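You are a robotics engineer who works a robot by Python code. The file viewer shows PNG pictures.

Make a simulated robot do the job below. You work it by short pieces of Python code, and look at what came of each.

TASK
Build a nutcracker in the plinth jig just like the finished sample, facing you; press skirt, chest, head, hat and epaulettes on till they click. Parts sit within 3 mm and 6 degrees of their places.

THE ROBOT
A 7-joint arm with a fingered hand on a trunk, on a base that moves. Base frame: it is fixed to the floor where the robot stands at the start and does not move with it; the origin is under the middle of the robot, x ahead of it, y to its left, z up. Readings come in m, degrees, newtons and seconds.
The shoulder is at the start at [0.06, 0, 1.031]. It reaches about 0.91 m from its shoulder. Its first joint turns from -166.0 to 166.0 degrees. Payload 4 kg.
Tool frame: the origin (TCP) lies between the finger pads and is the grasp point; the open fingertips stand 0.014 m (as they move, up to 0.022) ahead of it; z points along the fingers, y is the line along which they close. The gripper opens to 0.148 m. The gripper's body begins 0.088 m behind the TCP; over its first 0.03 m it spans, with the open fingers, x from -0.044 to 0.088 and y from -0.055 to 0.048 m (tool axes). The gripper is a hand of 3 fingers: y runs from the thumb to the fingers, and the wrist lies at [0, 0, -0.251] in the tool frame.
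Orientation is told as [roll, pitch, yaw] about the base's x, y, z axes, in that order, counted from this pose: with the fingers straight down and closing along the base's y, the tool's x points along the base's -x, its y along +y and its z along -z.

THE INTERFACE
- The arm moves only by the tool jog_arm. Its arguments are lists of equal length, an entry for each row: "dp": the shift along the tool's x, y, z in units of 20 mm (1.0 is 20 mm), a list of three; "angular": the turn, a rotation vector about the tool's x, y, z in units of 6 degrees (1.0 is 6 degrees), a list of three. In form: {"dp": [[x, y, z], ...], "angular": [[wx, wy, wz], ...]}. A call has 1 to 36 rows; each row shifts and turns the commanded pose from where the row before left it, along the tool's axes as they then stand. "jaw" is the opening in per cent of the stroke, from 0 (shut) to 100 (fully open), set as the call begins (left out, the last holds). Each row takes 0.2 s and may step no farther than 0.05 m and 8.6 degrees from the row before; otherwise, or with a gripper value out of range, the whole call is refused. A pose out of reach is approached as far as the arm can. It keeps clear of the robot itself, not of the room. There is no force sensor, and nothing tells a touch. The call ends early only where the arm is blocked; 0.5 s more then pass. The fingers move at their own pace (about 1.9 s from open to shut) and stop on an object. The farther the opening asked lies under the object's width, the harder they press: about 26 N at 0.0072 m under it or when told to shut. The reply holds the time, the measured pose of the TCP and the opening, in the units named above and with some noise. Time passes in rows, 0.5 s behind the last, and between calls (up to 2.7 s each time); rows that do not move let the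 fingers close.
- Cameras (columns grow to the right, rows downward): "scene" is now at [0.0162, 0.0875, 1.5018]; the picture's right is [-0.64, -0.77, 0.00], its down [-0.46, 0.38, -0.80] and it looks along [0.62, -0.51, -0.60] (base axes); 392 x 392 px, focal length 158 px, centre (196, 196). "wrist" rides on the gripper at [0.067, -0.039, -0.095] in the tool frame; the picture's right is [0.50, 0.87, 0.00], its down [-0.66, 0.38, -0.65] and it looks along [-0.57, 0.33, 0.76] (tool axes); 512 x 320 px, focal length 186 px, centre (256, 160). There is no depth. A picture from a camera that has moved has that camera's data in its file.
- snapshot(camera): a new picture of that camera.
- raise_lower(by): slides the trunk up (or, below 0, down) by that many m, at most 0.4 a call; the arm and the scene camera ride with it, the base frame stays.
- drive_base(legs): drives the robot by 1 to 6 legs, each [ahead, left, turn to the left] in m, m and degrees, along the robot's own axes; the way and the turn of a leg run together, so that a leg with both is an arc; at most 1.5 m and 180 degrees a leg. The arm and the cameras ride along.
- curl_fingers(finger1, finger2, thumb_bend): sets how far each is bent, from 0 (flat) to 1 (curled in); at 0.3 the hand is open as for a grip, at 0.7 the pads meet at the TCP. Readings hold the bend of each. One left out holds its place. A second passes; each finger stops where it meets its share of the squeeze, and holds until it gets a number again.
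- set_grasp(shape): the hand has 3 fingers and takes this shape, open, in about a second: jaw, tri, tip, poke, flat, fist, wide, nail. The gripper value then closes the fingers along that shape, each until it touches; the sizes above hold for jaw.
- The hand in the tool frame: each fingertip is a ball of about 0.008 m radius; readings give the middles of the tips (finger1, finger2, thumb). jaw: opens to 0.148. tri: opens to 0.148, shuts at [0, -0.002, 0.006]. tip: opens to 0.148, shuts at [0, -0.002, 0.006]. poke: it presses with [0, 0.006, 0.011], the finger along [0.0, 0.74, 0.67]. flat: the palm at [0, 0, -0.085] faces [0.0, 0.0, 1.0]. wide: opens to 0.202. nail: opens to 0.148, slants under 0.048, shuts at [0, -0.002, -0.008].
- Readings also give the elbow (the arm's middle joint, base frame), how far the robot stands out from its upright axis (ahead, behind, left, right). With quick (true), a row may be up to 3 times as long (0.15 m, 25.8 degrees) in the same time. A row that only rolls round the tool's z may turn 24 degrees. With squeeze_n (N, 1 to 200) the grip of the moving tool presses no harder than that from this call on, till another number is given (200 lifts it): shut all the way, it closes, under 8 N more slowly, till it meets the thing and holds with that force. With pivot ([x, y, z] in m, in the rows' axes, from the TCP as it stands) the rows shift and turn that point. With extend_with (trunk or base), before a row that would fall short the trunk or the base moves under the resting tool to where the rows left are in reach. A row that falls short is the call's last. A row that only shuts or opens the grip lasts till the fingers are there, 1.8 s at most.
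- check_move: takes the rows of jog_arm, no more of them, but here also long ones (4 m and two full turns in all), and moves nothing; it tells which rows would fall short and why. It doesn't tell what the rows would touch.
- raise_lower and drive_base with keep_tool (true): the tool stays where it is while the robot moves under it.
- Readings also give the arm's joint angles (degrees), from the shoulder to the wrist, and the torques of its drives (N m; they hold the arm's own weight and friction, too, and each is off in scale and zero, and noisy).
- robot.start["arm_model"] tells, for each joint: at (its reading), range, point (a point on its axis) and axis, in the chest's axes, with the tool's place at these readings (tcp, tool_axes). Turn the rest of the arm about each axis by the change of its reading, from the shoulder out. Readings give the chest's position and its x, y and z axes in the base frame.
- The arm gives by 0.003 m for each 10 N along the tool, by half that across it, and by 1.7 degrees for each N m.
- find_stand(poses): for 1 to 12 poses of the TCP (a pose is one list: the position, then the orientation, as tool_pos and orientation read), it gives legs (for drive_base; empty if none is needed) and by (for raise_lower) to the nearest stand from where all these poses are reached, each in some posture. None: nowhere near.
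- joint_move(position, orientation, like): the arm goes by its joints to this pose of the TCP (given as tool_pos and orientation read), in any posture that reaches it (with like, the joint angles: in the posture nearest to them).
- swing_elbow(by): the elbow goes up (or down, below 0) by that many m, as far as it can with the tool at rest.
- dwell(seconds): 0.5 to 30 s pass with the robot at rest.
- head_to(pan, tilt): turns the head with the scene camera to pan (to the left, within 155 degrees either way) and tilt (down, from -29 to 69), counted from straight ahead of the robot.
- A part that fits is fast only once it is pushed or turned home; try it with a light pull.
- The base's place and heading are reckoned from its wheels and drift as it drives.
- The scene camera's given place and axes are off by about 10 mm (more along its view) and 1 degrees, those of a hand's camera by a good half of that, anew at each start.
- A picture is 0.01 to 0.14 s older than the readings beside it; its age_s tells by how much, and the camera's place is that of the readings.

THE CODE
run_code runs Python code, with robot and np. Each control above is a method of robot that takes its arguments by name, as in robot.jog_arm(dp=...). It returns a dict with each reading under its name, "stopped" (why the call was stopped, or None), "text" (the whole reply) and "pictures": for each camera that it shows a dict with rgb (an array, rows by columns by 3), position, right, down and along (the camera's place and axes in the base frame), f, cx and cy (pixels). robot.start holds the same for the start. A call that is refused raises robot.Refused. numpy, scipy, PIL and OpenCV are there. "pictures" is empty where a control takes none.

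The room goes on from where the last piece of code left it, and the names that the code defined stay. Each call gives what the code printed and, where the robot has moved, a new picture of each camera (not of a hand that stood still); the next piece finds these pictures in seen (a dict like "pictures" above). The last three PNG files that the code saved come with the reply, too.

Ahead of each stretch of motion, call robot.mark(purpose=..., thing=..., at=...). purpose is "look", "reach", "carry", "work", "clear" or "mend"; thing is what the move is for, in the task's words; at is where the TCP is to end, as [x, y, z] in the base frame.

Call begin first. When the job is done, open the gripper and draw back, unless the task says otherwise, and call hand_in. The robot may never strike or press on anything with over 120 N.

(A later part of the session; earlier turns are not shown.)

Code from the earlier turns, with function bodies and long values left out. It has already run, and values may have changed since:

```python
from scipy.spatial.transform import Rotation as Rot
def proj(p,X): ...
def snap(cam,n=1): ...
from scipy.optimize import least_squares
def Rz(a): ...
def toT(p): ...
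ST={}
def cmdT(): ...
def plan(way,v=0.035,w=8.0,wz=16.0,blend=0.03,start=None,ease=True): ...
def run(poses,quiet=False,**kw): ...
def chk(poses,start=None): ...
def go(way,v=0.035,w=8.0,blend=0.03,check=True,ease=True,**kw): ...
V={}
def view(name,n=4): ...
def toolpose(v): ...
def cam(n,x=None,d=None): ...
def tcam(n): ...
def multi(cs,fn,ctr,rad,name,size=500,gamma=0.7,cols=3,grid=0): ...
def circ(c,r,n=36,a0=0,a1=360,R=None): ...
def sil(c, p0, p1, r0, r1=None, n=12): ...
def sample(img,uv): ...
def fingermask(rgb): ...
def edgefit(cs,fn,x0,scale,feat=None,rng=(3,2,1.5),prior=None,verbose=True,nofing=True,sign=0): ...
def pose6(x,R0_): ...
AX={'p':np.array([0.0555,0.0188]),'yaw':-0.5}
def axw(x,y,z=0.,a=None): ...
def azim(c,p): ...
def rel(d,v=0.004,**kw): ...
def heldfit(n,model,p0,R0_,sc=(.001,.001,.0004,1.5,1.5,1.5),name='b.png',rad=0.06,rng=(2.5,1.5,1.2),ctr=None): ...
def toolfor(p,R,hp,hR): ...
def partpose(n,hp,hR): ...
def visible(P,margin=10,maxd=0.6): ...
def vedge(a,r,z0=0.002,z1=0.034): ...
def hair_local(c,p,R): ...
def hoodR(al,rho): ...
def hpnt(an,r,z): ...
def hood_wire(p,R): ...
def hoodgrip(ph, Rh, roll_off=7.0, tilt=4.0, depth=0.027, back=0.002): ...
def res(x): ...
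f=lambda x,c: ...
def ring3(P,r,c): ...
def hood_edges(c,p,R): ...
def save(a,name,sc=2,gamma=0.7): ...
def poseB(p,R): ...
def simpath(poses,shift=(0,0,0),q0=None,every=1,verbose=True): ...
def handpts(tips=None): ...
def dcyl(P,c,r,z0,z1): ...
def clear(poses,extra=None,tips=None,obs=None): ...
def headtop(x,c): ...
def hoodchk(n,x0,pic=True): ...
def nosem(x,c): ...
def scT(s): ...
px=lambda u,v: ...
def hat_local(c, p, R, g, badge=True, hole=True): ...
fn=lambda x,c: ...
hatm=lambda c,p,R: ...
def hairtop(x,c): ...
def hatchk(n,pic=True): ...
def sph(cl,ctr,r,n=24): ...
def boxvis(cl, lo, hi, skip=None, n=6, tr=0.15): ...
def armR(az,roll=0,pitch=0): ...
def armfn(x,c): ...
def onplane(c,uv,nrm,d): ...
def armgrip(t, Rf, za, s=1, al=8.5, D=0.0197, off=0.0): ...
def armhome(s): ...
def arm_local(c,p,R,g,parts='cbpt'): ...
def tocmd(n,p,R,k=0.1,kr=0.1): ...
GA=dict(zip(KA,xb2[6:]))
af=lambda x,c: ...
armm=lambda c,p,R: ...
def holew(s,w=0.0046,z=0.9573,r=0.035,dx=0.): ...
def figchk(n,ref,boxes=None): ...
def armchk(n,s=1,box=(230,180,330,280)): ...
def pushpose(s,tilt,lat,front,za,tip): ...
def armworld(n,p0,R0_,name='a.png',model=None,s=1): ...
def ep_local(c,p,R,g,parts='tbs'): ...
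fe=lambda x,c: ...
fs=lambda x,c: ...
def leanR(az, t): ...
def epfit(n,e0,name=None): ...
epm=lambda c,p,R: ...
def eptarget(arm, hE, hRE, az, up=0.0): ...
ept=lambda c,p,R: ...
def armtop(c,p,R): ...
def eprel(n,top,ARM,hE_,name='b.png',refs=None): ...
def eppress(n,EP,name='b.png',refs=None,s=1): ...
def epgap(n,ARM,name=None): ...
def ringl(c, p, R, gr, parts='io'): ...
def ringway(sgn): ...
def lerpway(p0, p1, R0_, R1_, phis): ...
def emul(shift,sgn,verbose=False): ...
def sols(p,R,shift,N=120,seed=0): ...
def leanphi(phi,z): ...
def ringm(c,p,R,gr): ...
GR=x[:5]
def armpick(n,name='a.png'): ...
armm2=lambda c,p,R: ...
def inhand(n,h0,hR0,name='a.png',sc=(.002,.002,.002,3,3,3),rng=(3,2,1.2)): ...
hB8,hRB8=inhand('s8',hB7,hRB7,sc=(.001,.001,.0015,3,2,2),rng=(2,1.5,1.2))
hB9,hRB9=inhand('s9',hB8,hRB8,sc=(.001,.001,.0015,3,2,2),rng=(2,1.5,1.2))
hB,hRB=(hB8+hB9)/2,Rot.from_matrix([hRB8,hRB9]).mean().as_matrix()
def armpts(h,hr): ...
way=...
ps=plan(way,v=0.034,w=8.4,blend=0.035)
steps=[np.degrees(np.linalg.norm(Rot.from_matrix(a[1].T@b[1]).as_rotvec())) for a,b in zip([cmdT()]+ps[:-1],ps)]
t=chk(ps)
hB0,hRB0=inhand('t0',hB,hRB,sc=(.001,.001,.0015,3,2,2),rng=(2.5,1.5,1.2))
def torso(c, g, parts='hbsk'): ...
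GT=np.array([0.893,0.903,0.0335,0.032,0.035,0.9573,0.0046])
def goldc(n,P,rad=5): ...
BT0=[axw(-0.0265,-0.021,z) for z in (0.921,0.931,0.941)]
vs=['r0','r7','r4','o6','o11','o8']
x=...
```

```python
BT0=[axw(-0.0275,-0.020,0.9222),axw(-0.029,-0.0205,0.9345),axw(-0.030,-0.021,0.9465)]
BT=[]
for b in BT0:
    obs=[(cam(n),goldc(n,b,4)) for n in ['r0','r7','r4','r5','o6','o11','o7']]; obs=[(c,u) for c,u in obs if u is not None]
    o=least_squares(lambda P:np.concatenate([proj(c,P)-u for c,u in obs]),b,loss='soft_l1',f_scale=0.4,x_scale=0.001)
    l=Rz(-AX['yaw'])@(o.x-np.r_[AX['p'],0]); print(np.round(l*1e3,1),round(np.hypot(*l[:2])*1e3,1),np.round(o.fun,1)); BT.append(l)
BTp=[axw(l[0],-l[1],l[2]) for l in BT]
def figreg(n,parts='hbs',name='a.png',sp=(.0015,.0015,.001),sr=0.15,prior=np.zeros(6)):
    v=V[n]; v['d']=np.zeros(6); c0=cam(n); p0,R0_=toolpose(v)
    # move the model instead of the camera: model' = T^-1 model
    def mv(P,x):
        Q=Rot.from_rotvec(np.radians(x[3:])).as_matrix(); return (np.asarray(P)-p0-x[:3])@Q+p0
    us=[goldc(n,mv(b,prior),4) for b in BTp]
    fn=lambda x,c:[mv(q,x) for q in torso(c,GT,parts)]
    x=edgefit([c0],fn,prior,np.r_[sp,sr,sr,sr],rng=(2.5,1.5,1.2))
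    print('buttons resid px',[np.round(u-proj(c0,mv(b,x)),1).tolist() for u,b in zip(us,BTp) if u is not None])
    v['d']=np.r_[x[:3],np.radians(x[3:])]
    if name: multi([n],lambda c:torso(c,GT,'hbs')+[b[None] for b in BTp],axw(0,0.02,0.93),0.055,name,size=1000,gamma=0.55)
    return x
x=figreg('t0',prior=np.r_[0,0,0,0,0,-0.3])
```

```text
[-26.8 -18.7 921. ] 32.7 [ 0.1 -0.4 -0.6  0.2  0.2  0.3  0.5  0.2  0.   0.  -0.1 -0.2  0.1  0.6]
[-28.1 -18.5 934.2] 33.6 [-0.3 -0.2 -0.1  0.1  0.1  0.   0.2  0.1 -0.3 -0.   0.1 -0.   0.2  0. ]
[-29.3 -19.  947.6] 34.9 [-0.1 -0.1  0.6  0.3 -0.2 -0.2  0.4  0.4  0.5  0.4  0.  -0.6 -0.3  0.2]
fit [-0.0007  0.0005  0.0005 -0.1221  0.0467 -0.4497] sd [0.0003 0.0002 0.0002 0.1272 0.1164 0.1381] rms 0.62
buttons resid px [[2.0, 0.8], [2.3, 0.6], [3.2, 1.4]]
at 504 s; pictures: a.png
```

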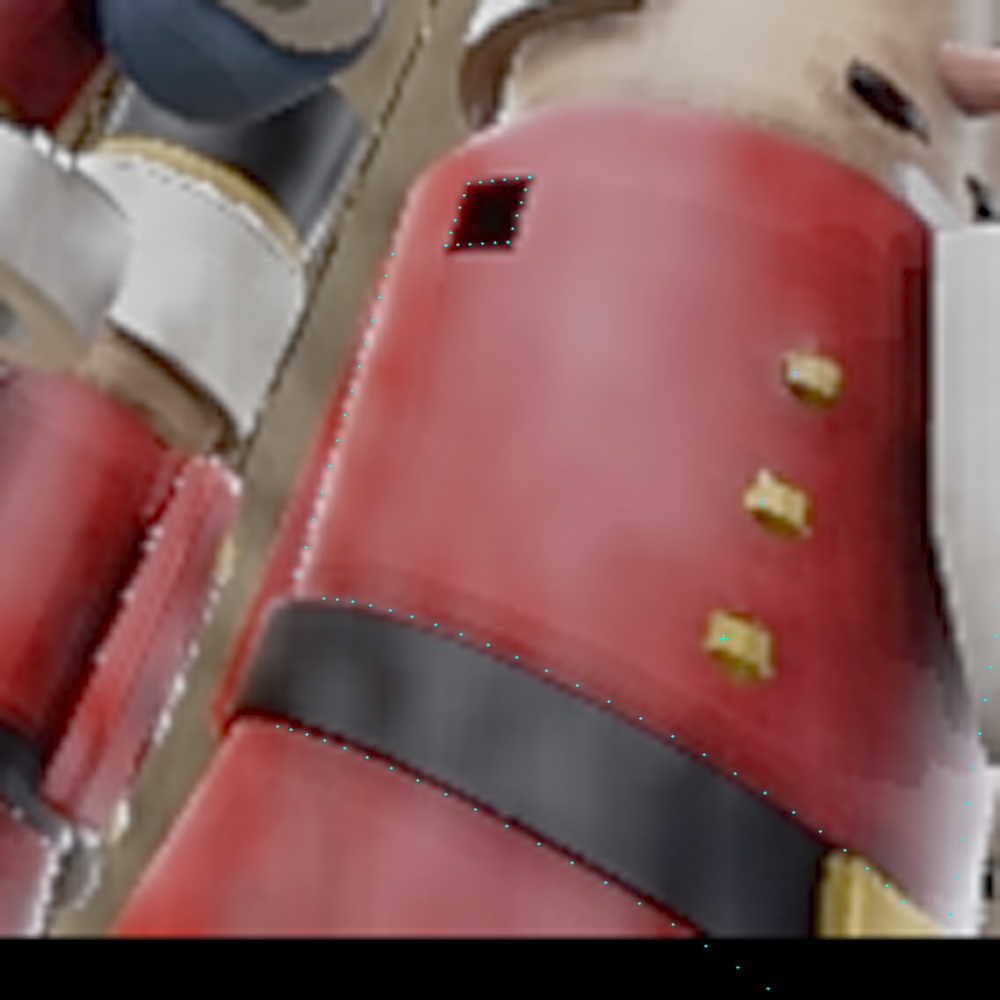

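```python
BTw=[axw(*l) for l in BT]
def figmodel(c,psi,parts):
    y0=AX['yaw']; AX['yaw']=psi
    try:
        out=torso(c,GT,parts); L=[Rz(-psi)@(b-np.r_[AX['p'],0]) for b in BTw]; B=[axw(l[0],-l[1],l[2]) for l in L]
    finally: AX['yaw']=y0
    return out,B
def figreg2(n,psi0,spsi,parts='hbs',name='a.png',sp=(.0015,.0015,.001),sr=0.15,prior=np.r_[0,0,0,0,0,-0.3]):
    v=V[n]; v['d']=np.zeros(6); c0=cam(n); p0,R0_=toolpose(v)
    def mv(P,x):
        Q=Rot.from_rotvec(np.radians(x[3:6])).as_matrix(); return (np.asarray(P)-p0-x[:3])@Q+p0
    sc=np.r_[sp,sr,sr,sr,spsi]; x0=np.r_[prior,psi0]
    fn=lambda x,c:[mv(q,x) for q in figmodel(c,x[6],parts)[0]]
    x=edgefit([c0],fn,x0,sc,rng=(2.5,1.5,1.2),verbose=False)
    us=[goldc(n,mv(b,x),5) for b in figmodel(c0,x[6],parts)[1]]
    # edge targets at the fit, then a joint fit with the buttons
    im=np.sqrt(np.maximum(c0['rgb'],0)+4).astype(np.float32); fm=fingermask(c0['rgb']); T=[]
    for k,cu in enumerate(fn(x,c0)):
        uv=proj(c0,cu); t=np.gradient(uv,axis=0); t/=np.linalg.norm(t,axis=1)[:,None]; nr=np.stack([-t[:,1],t[:,0]],1); ss=np.arange(-1.5,1.51,0.1); P=uv[:,None]+ss[None,:,None]*nr[:,None]
        g=np.linalg.norm(sample(im,P+0.5*nr[:,None])-sample(im,P-0.5*nr[:,None]),axis=2); j=g.argmax(1); gm=g[np.arange(len(j)),j]
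        ok=(j>0)&(j<len(ss)-1)&(uv[:,1]<317)&(fm[np.clip(uv[:,1].astype(int),0,319),np.clip(uv[:,0].astype(int),0,511)]==0)&(gm>0.8)
        w=ok*(0.7 if len(cu)==6 else 0.3); T.append((uv+ss[j][:,None]*nr,nr,w))
    def f(z):
        x=x0+z*sc; r=[((proj(c0,cu)-q)*nr).sum(1)*w/0.35 for cu,(q,nr,w) in zip(fn(x,c0),T)]
        r+=[(proj(c0,mv(b,x))-u)/0.6 for b,u in zip(figmodel(c0,x[6],parts)[1],us) if u is not None and u[1]<313]
        r=np.concatenate(r); return np.r_[r/np.sqrt(np.sqrt(1+r*r)),z]
    o=least_squares(f,(x-x0)/sc); x=x0+o.x*sc
    print(n,'d',np.round(x[:3]*1e3,2),np.round(x[3:6],2),'psi',round(x[6],2),'sd',np.round(np.sqrt(np.diag(np.linalg.inv(o.jac.T@o.jac)))*sc*[1e3,1e3,1e3,1,1,1,1],2))
    v['d']=np.r_[x[:3],np.radians(x[3:6])]
    if name: multi([n],lambda c:figmodel(c,x[6],'hbs')[0]+[b[None] for b in figmodel(c,x[6],'')[1]],axw(0,0.02,0.93),0.055,name,size=1000,gamma=0.55)
    return x
x=figreg2('t0',1.5,1.0)
```

```text
t0 d [-0.81  0.26  0.8 ] [-0.03 -0.02 -0.31] psi 1.98 sd [0.47 0.34 0.26 0.14 0.14 0.15 0.26]
at 504 s; pictures: a.png
```

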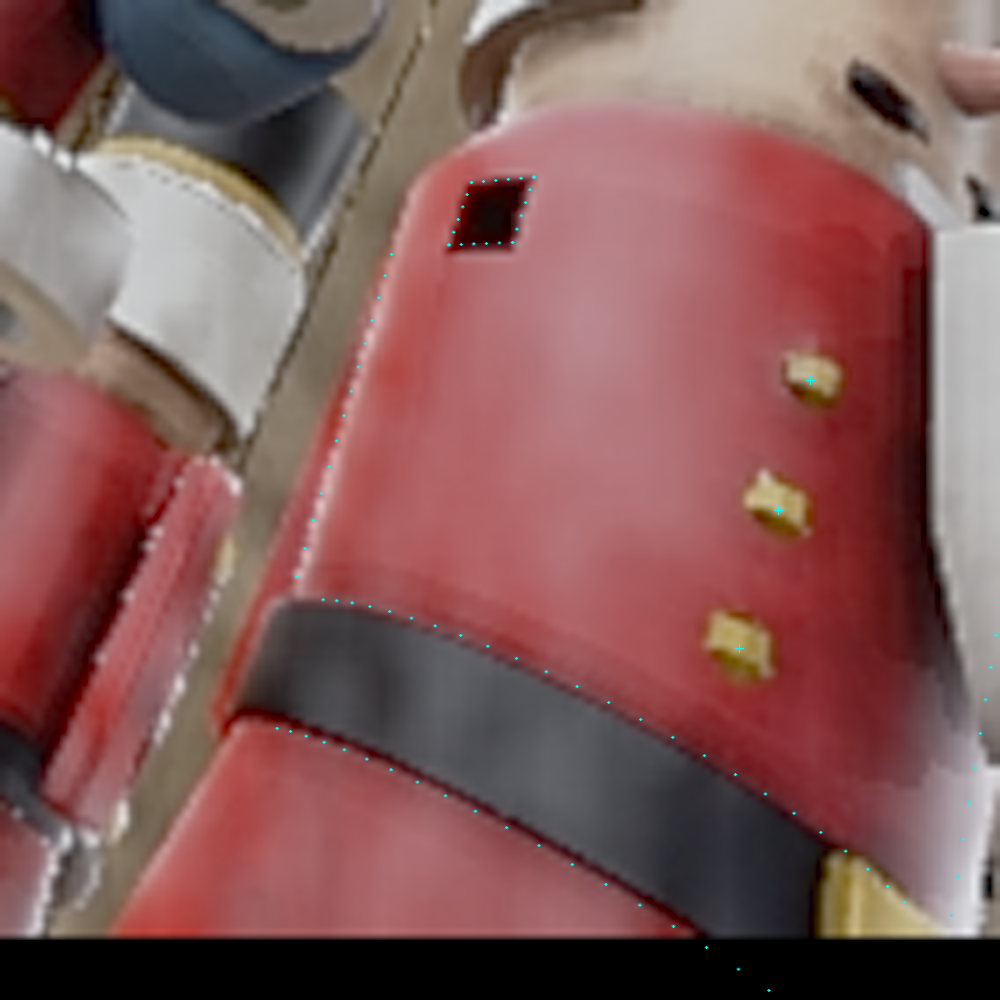

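```python
PSI=1.8; AXc=np.r_[AX['p'],PSI]; lat=Rz(PSI)@[0,1,0]; fr_=Rz(PSI)@[-1,0,0]
pH2=axw(0,0.0473,0.9571,AXc); xa=-lat; RH2=np.c_[xa,np.cross([0,0,1.],xa),[0,0,1.]]
hB=np.mean([hB8,hB9,hB0,hB0],0); hRB=Rot.from_matrix([hRB8,hRB9,hRB0,hRB0]).mean().as_matrix()
def ringchk(n,parts='bs'):
    x=figreg2(n,PSI+0.1,0.15,parts=parts,name=None,prior=np.r_[-0.0008,0.0003,0.0008,0,0,-0.3],sp=(.001,.001,.0008))
    h,hr=heldfit(n,armm2,hB,hRB,sc=(.0005,.0005,.0005,2,1.5,1.5),name=None,rng=(2,1.5,1.2))
    p,R=partpose(n,h,hr); tip=p+R@[0.0295,0,0]; e=tip-axw(0,0.0347,0.9571,AXc)
    print('in hand',np.round((h-hB)*1e3,1),'| tip: front %.2f out %.2f up %.2f'%(e@fr_*1e3,e@lat*1e3,e[2]*1e3),'| axis gap %.1f'%((p-pH2)@lat*1e3),'rot err',np.round(np.degrees(Rot.from_matrix(R@RH2.T).as_rotvec()),1))
    multi([n],lambda c:figmodel(c,PSI,'hbs')[0]+[b[None] for b in figmodel(c,x[6],'')[1]]+armm2(c,p,R)+arm_local(c,p,R,GA,'p'),axw(-0.005,0.04,0.93),0.06,'a.png',size=1000,gamma=0.55)
    return h,hr,e
tp=toolfor(pH2+lat*0.023,RH2,hB,hRB); pc,Rc=tocmd('t0',*tp,k=0.0,kr=0.1)
go([(pc,Rc)],v=0.008)
view('t1',8); h1,hr1,e1=ringchk('t1')
```

```text
t 505.9 T [0.0447 0.0983 0.933 ] rpy [-156.9  -89.9  122.4] phi 152.4 err mm [-0.1 -1.3 -1.5] deg [-0.28  0.17  0.07] w 0.0258 stop None
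  q [-102.0, 63.4, -23.5, 115.1, -51.4, 75.5, 74.4] tau [-0.14, -20.69, -2.34, -0.8, -0.3, 1.74, -0.08] bend [0.6, 0.59, 0.68]
t1 mount [ 0.0667 -0.0393 -0.0948] [-37.03 -21.19  57.33] | vs cmd [ 0.068  -0.041  -0.0941] [-37.15 -21.05  57.03]
t1 d [-0.56 -0.22  0.87] [ 0.03 -0.01 -0.27] psi 1.84 sd [0.49 0.43 0.26 0.14 0.14 0.14 0.13]
fit [-0.0213 -0.0019  0.0159 -0.2195 -0.0134 -0.4084] sd [0.0001 0.0001 0.0002 0.3115 0.179  0.1301] rms 0.76
in hand [0.2 0.  0.2] | tip: front -1.27 out 5.89 up -1.50 | axis gap 22.8 rot err [-0.6  0.3  0. ]
at 506 s; pictures: scene, wrist, a.png
```

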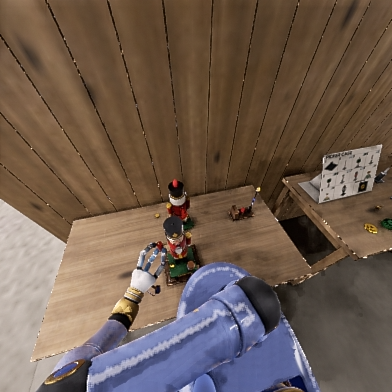

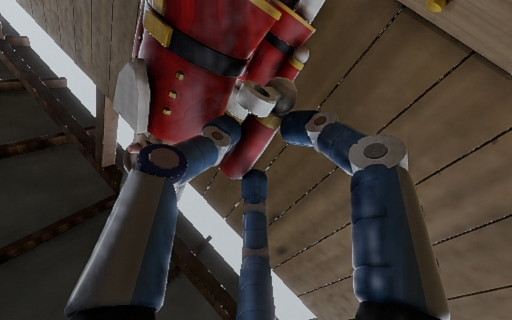

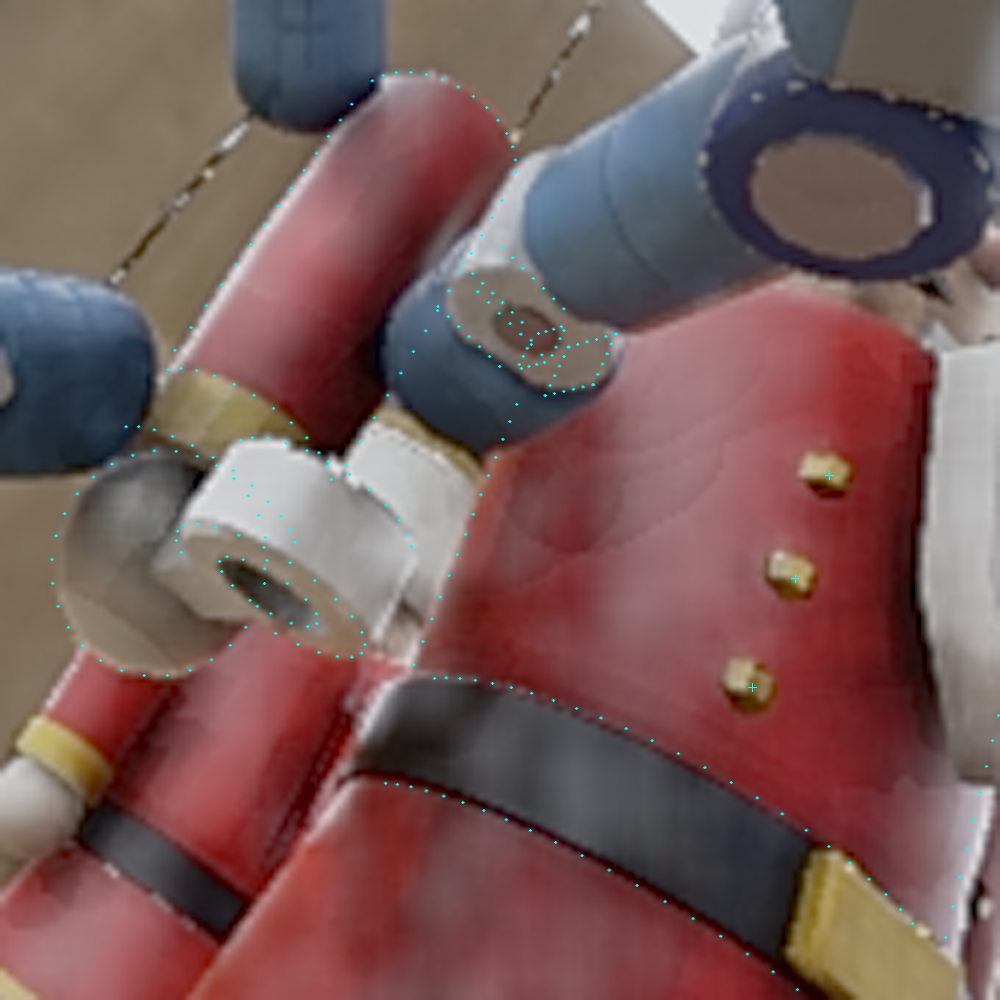

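```python
rel(fr_*0.001+[0,0,0.0018]-lat*0.0034,v=0.003)
view('t2',8); h2,hr2,e2=ringchk('t2')
```

```text
t 507.0 T [0.0431 0.0961 0.9365] rpy [-175.2  -89.9  140.8] phi 170.8 err mm [-0.9 -0.1  0.2] deg [-0.26  0.14  0.17] w 0.0258 stop None
  q [-103.0, 63.5, -24.5, 115.6, -50.8, 74.8, 74.1] tau [0.05, -19.43, -2.35, -0.89, -0.31, 1.55, -0.07] bend [0.6, 0.59, 0.68]
t2 mount [ 0.0677 -0.0394 -0.0935] [-36.96 -21.41  57.34] | vs cmd [ 0.0674 -0.0405 -0.094 ] [-37.17 -21.24  57.09]
t2 d [-0.7   0.63  0.34] [ 0.02 -0.   -0.28] psi 1.87 sd [0.52 0.43 0.26 0.14 0.14 0.15 0.13]
fit [-0.0212 -0.0019  0.016  -0.7843  0.1494 -0.4675] sd [0.0001 0.0001 0.0002 0.3256 0.1776 0.1326] rms 0.76
in hand [0.2 0.1 0.3] | tip: front -0.26 out 4.15 up 0.97 | axis gap 21.0 rot err [-0.6  0.4  0.6]
at 507 s; pictures: scene, wrist, a.png
```

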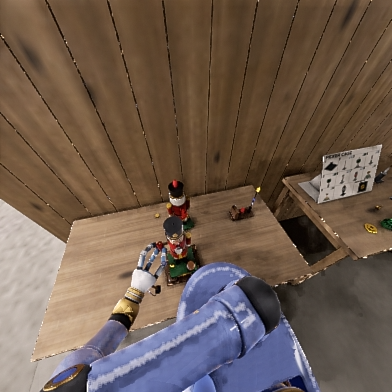

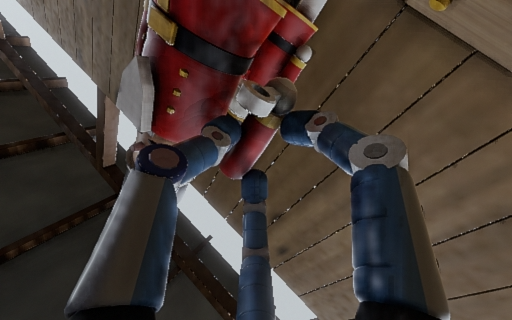

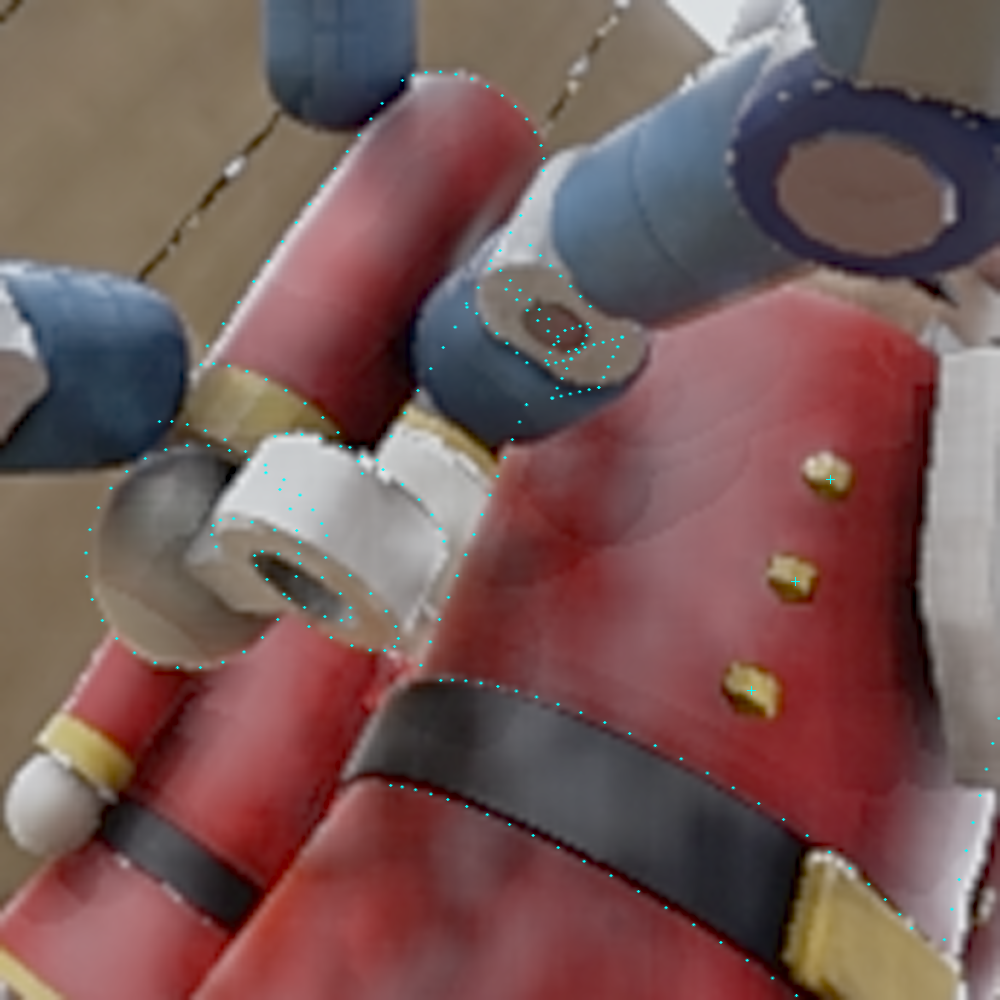

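```python
rel([0,0,-0.0005]-lat*0.0082,v=0.0025)
view('t3',8); h3,hr3,e3=ringchk('t3')
a=V['t2']['rgb']; b=V['t3']['rgb']
save(np.vstack([a[130:320,180:430],b[130:320,180:430]]),'b.png',3,0.55)
```

```text
t 508.4 T [0.0434 0.0859 0.9337] rpy [-139.4  -89.8  104.8] phi 134.8 err mm [-0.8 -2.  -2.1] deg [-0.39  0.17 -0.03] w 0.0234 stop None
  q [-103.1, 63.5, -24.4, 117.2, -51.1, 73.8, 75.3] tau [0.29, -19.57, -2.6, 0.11, 0.11, 1.85, -0.03] bend [0.59, 0.6, 0.7]
t3 mount [ 0.0672 -0.0379 -0.0953] [-37.11 -21.3   57.29] | vs cmd [ 0.0692 -0.0405 -0.0948] [-37.19 -21.24  56.86]
t3 d [0.   1.87 0.3 ] [-0.04  0.04 -0.35] psi 2.06 sd [0.66 0.46 0.29 0.14 0.15 0.15 0.15]
fit [-0.0217 -0.003   0.0158 -1.3943 -0.3352  1.122 ] sd [0.0001 0.0001 0.0003 0.3413 0.1631 0.148 ] rms 0.82
in hand [-0.2 -1.   0.1] | tip: front -0.10 out -4.35 up -1.52 | axis gap 12.5 rot err [ 0.2 -0.8  1. ]
at 511 s; pictures: scene, wrist, a.png, b.png
```

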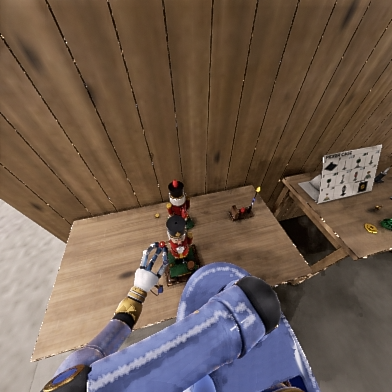

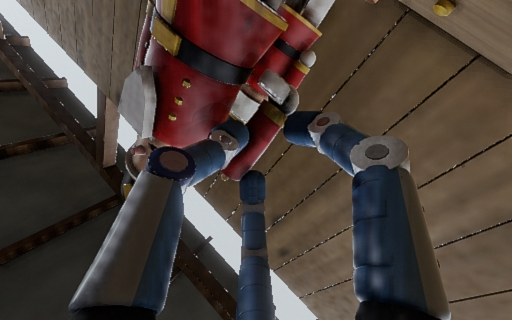

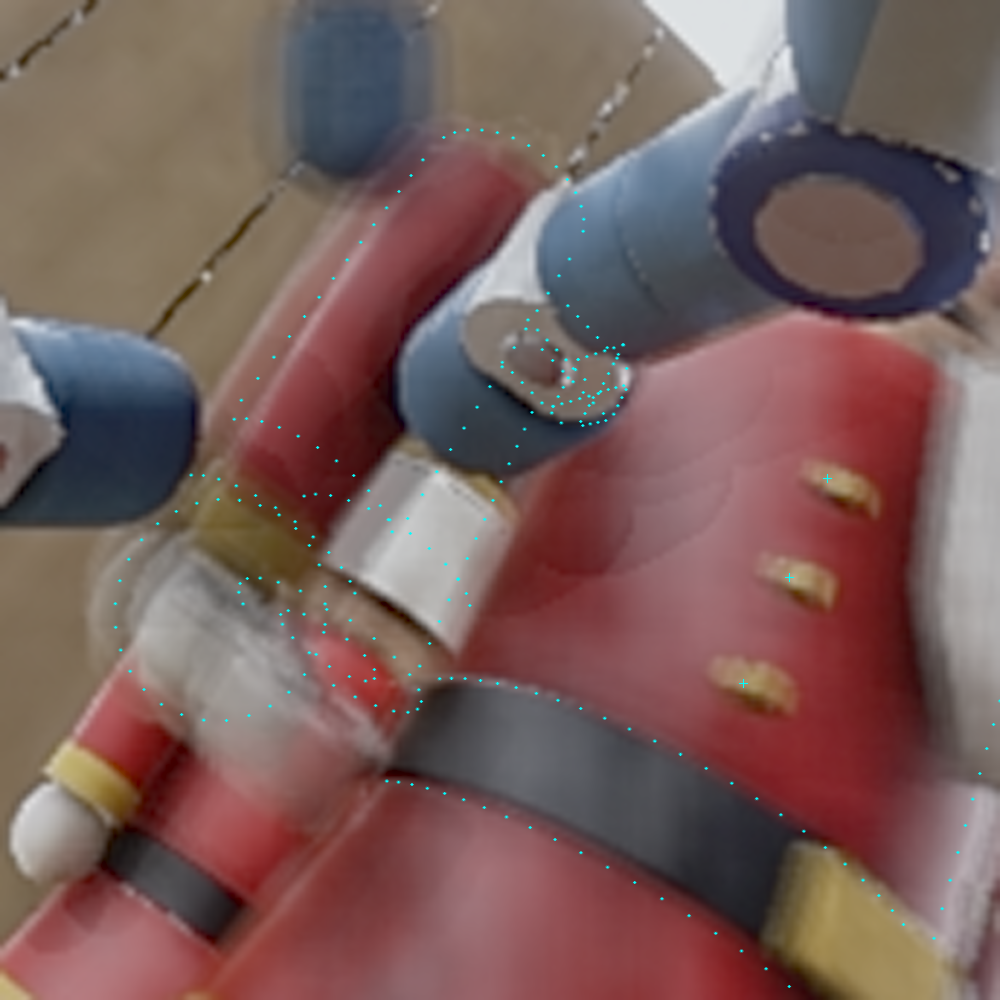

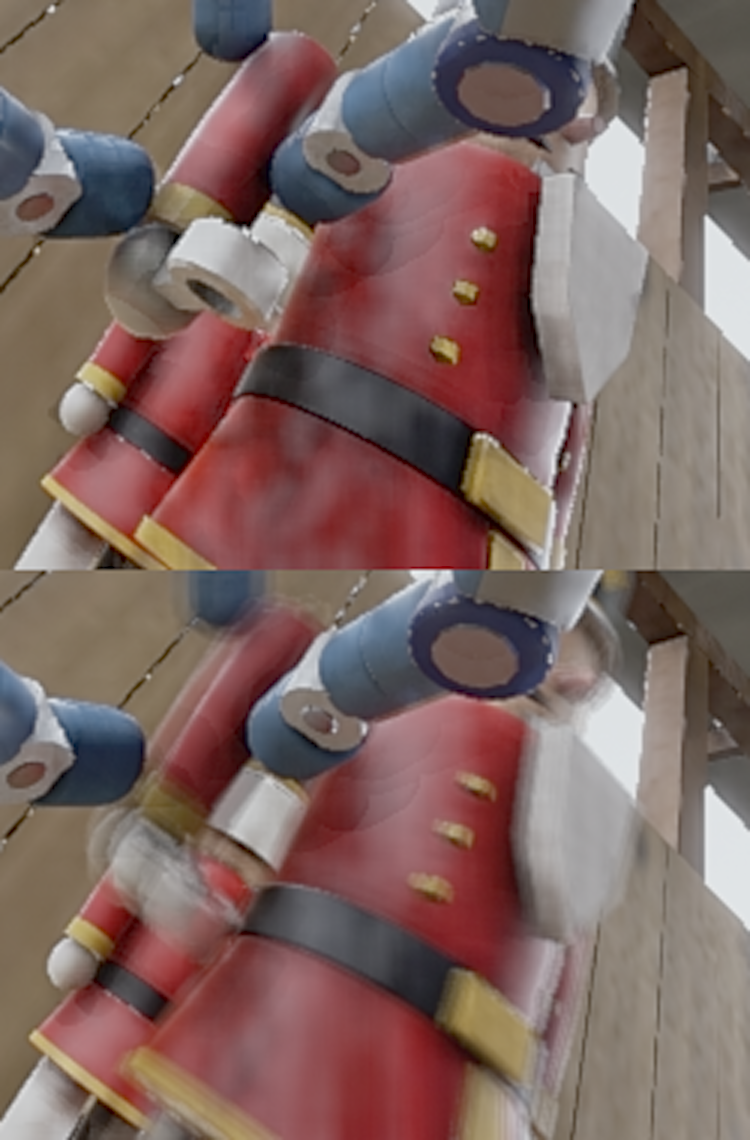

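```python
view('t4',6); print(ST['r']['fingertips'])
s_=robot.snapshot(camera='wrist'); print({k:v for k,v in s_.items() if k not in('pictures',)})
save(V['t4']['rgb'][100:320,130:450],'a.png',4,0.55)
p=snap('scene',4); save(p['rgb'][190:300,110:230],'b.png',8,0.7)
```

```text
t4 mount [ 0.0673 -0.0379 -0.0953] [-37.12 -21.3   57.28] | vs cmd [ 0.0692 -0.0405 -0.0948] [-37.19 -21.24  56.86]
[[0.0246, 0.0152, 0.0059], [-0.0234, 0.012, 0.0056], [0.0003, -0.0154, 0.01]]
{'stopped': None, 'text': 'taken', 'taken': ''}
at 516 s; pictures: a.png, b.png
```

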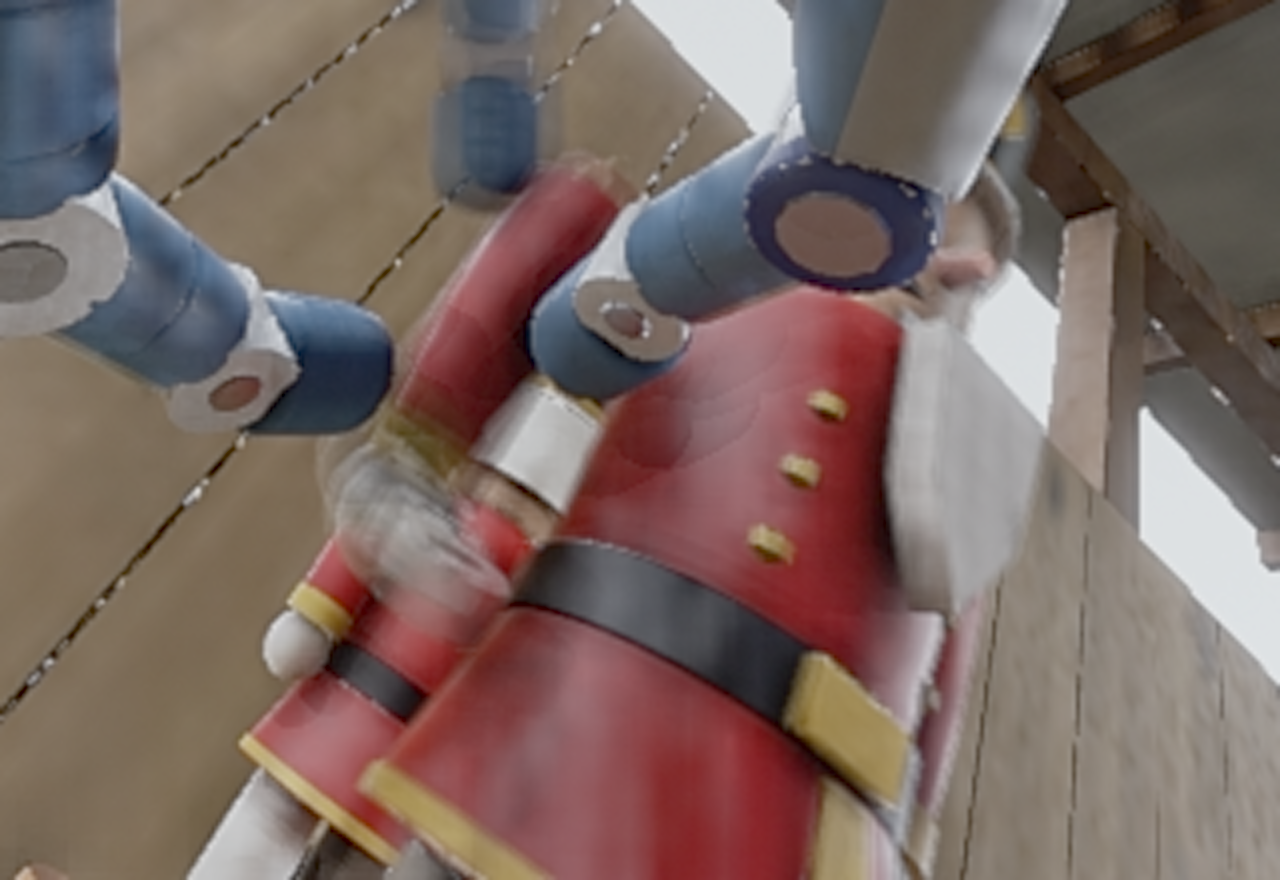

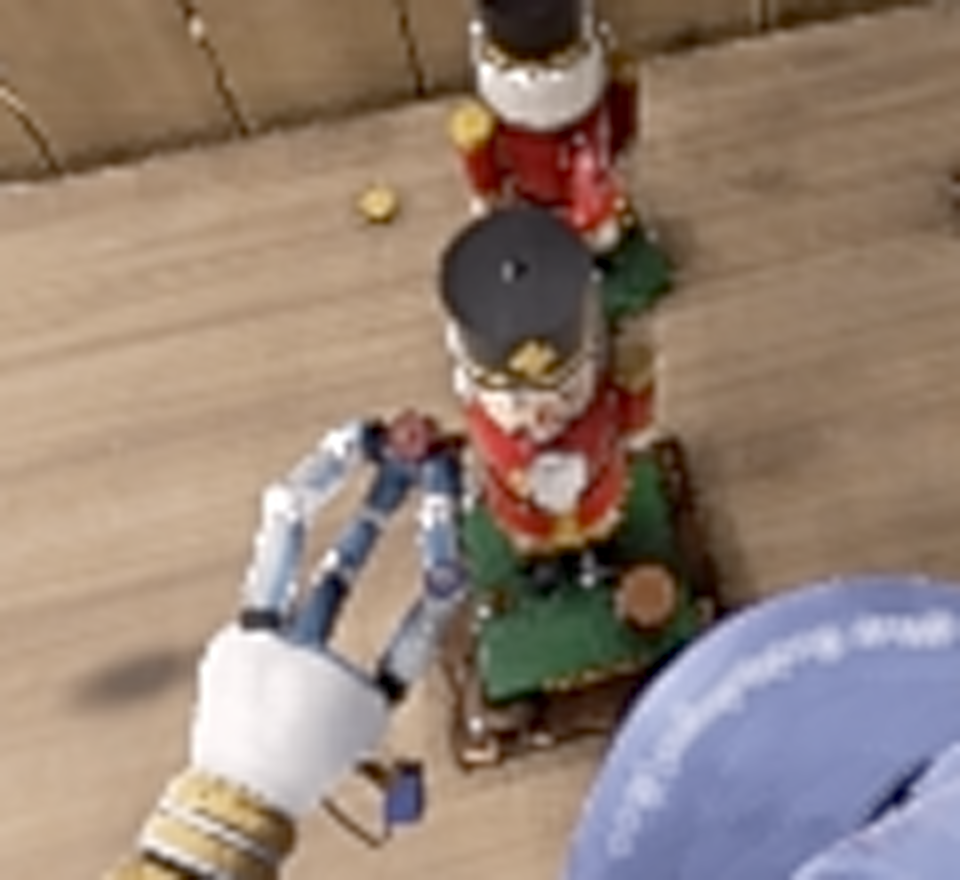

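```python
ims=[]
for i in range(6):
    view('u%d'%i,1); ims.append(V['u%d'%i]['rgb'][120:300,190:400])
save(np.vstack([np.hstack(ims[:3]),np.hstack(ims[3:])]),'a.png',2.6,0.55)
```

```text
u0 mount [ 0.0673 -0.0379 -0.0953] [-37.11 -21.3   57.29] | vs cmd [ 0.0693 -0.0405 -0.0948] [-37.18 -21.24  56.86]
u1 mount [ 0.0673 -0.0379 -0.0953] [-37.11 -21.3   57.29] | vs cmd [ 0.0693 -0.0405 -0.0948] [-37.18 -21.24  56.86]
u2 mount [ 0.0673 -0.0379 -0.0953] [-37.11 -21.3   57.29] | vs cmd [ 0.0693 -0.0405 -0.0948] [-37.18 -21.24  56.86]
u3 mount [ 0.0673 -0.0379 -0.0953] [-37.11 -21.3   57.29] | vs cmd [ 0.0693 -0.0405 -0.0948] [-37.18 -21.24  56.86]
u4 mount [ 0.0673 -0.0379 -0.0953] [-37.11 -21.3   57.29] | vs cmd [ 0.0693 -0.0405 -0.0948] [-37.18 -21.24  56.86]
u5 mount [ 0.0673 -0.0379 -0.0953] [-37.11 -21.3   57.29] | vs cmd [ 0.0693 -0.0405 -0.0948] [-37.18 -21.24  56.86]
at 516 s; pictures: a.png
```

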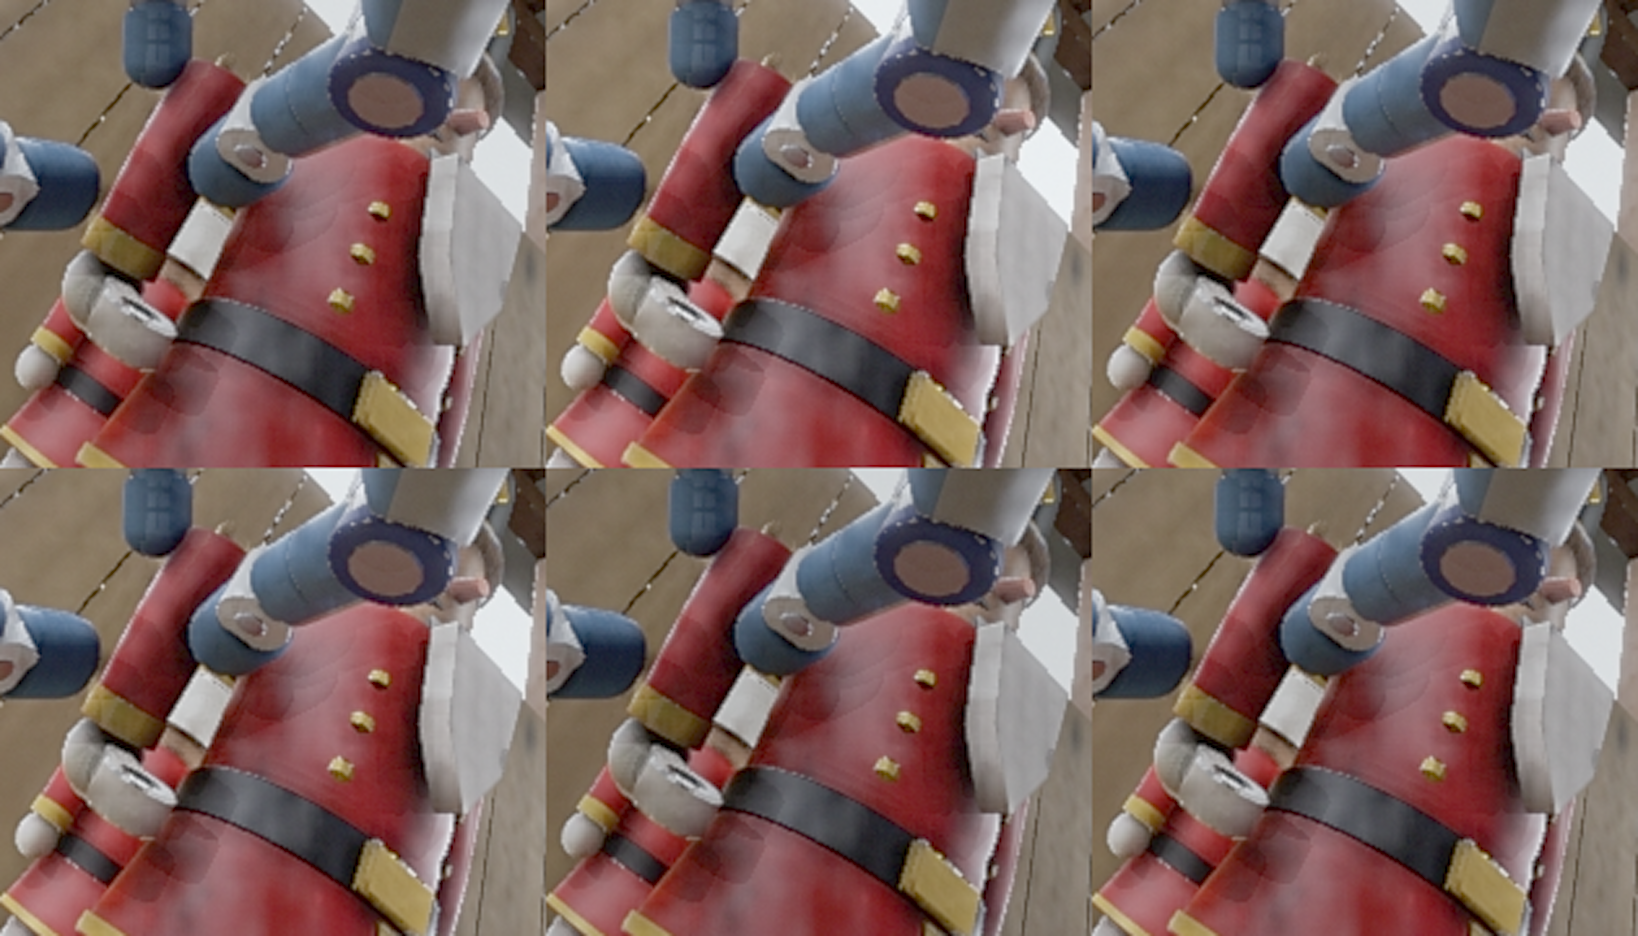

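```python
view('u6',10)
p=snap('scene',10); save(p['rgb'][215:275,135:200],'b.png',16,0.6)
save(V['u6']['rgb'][135:275,200:340],'a.png',8,0.5)
```

```text
u6 mount [ 0.0673 -0.0379 -0.0953] [-37.11 -21.3   57.29] | vs cmd [ 0.0693 -0.0405 -0.0948] [-37.18 -21.24  56.86]
at 516 s; pictures: b.png, a.png
```

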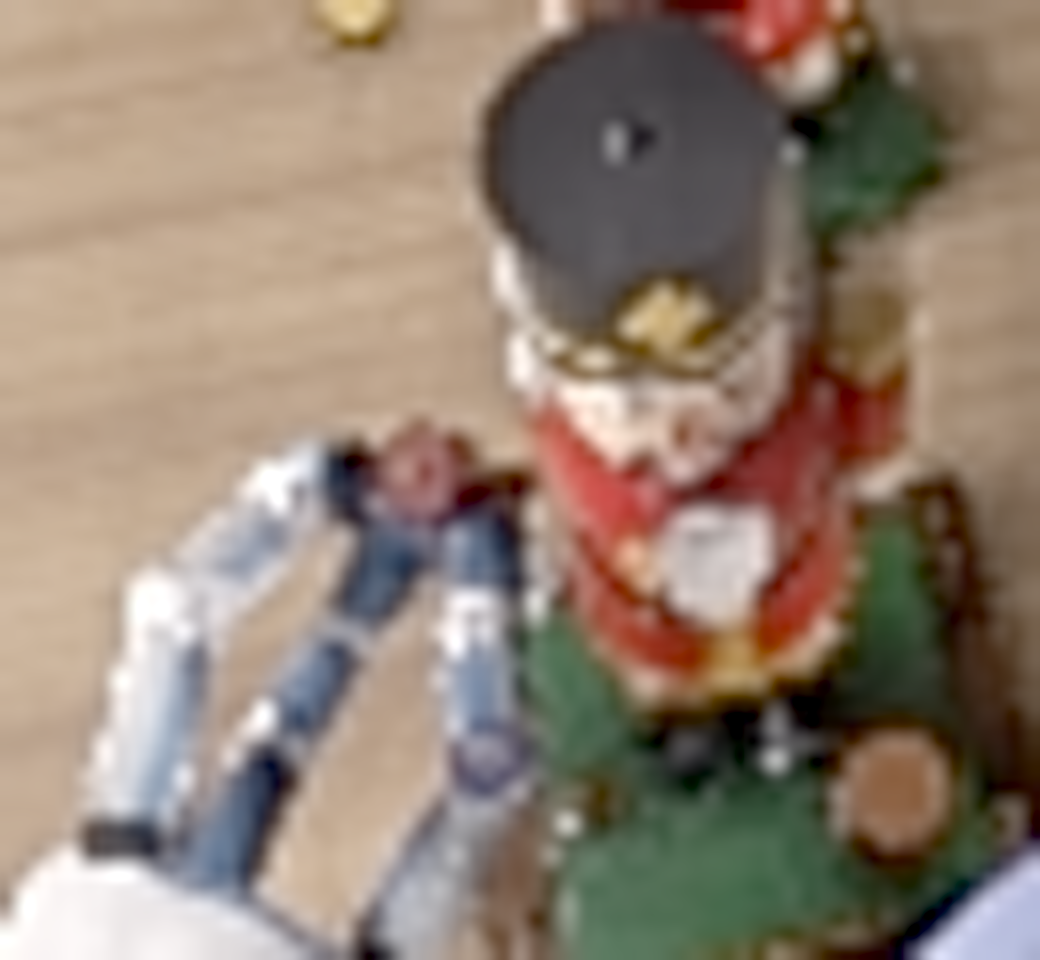

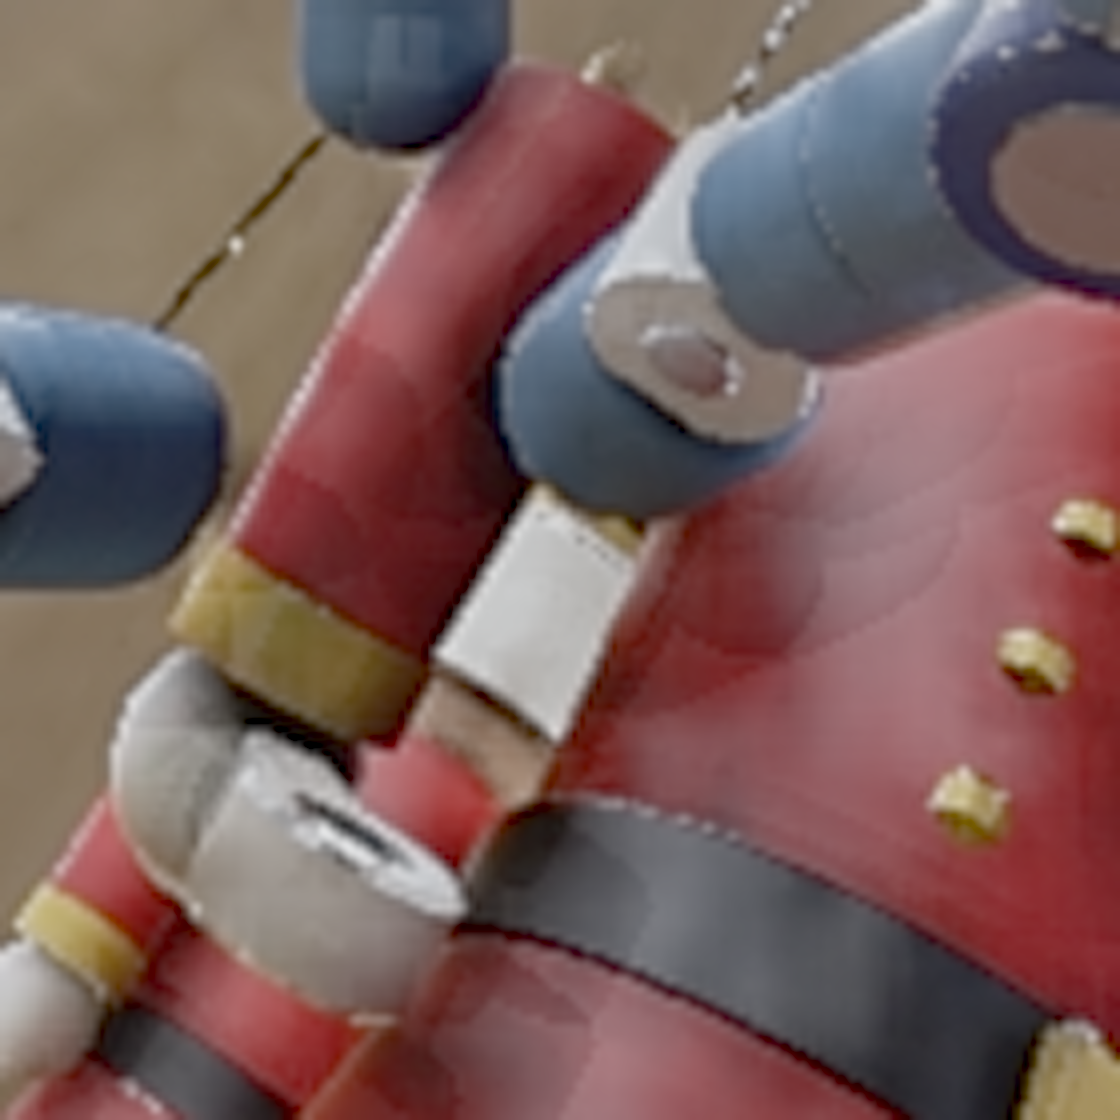

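```python
c=tcam('u6')
px=lambda x,y:np.array([200+x/8,135+y/8])
pts=[([0,0,GA['tl']],px(612,48)),([0,-GR[0],GR[2]],px(355,828)),([0,0,GA['zb']],px(240,772)),([0,0,GA['zc1']],px(329,600)),([0,0,GA['zt']],px(590,102))]
def f(x):
    p,R=pose6(x,hRB); return np.r_[np.concatenate([proj(c,R@np.array(P)+p)-u for P,u in pts]),(x[:3]-hB)/0.004]
o=least_squares(f,np.r_[hB,0,0,0],x_scale=[.001]*3+[1]*3); print(o.x,np.round(o.fun,1))
hU,hRU=pose6(o.x,hRB)
m3=lambda c,p,R:arm_local(c,p,R,GA,'cbt')+ringm(c,p,R,GR)
hU,hRU=heldfit('u6',m3,hU,hRU,sc=(.002,.002,.002,4,4,4),name='a.png',rng=(2.5,1.5,1.2),ctr=[0.0,0,0.02])
x=figreg2('u6',PSI+0.1,1.0,parts='bs',name=None,prior=np.r_[-0.0007,0.0003,0.0006,0,0,-0.3],sp=(.003,.003,.001),sr=0.7)
p,R=partpose('u6',hU,hRU); tip=p+R@[0.0295,0,0]; e=tip-axw(0,0.0347,0.9571,AXc)
print('in hand',np.round(hU*1e3,1),'| tip: front %.2f out %.2f up %.2f'%(e@fr_*1e3,e@lat*1e3,e[2]*1e3),'rot err',np.round(np.degrees(Rot.from_matrix(R@RH2.T).as_rotvec()),1))
print(R, (p-pH2)*1e3)
multi(['u6'],lambda c:figmodel(c,x[6],'hbs')[0]+[b[None] for b in figmodel(c,x[6],'')[1]]+m3(c,p,R)+arm_local(c,p,R,GA,'p'),axw(-0.005,0.04,0.93),0.06,'b.png',size=1000,gamma=0.55)
```

```text
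[ -0.0167   0.001    0.0124   0.1998 -23.0899   0.6745] [ 0.5 -0.1  0.  -0.1  0.2 -0.3 -0.   0.1 -0.5  0.4  1.2  0.7 -0.8]
fit [-0.0174  0.0011  0.0155 -1.6916  0.066   0.8514] sd [0.0001 0.0001 0.0003 0.3627 0.2373 0.1395] rms 0.66
u6 d [-1.77  2.19  0.31] [ 0.58  0.12 -0.61] psi 3.01 sd [0.98 0.66 0.41 0.45 0.54 0.64 0.42]
in hand [-17.4   1.1  15.5] | tip: front 0.75 out -0.18 up 0.24 rot err [-11.5 -19.8   0.6]
[[ 0.0048  0.9413 -0.3374]
 [-0.9783  0.0743  0.1934]
 [ 0.2072  0.3291  0.9213]] [-0.4928 16.06   -5.8697]
at 516 s; pictures: a.png, b.png
```

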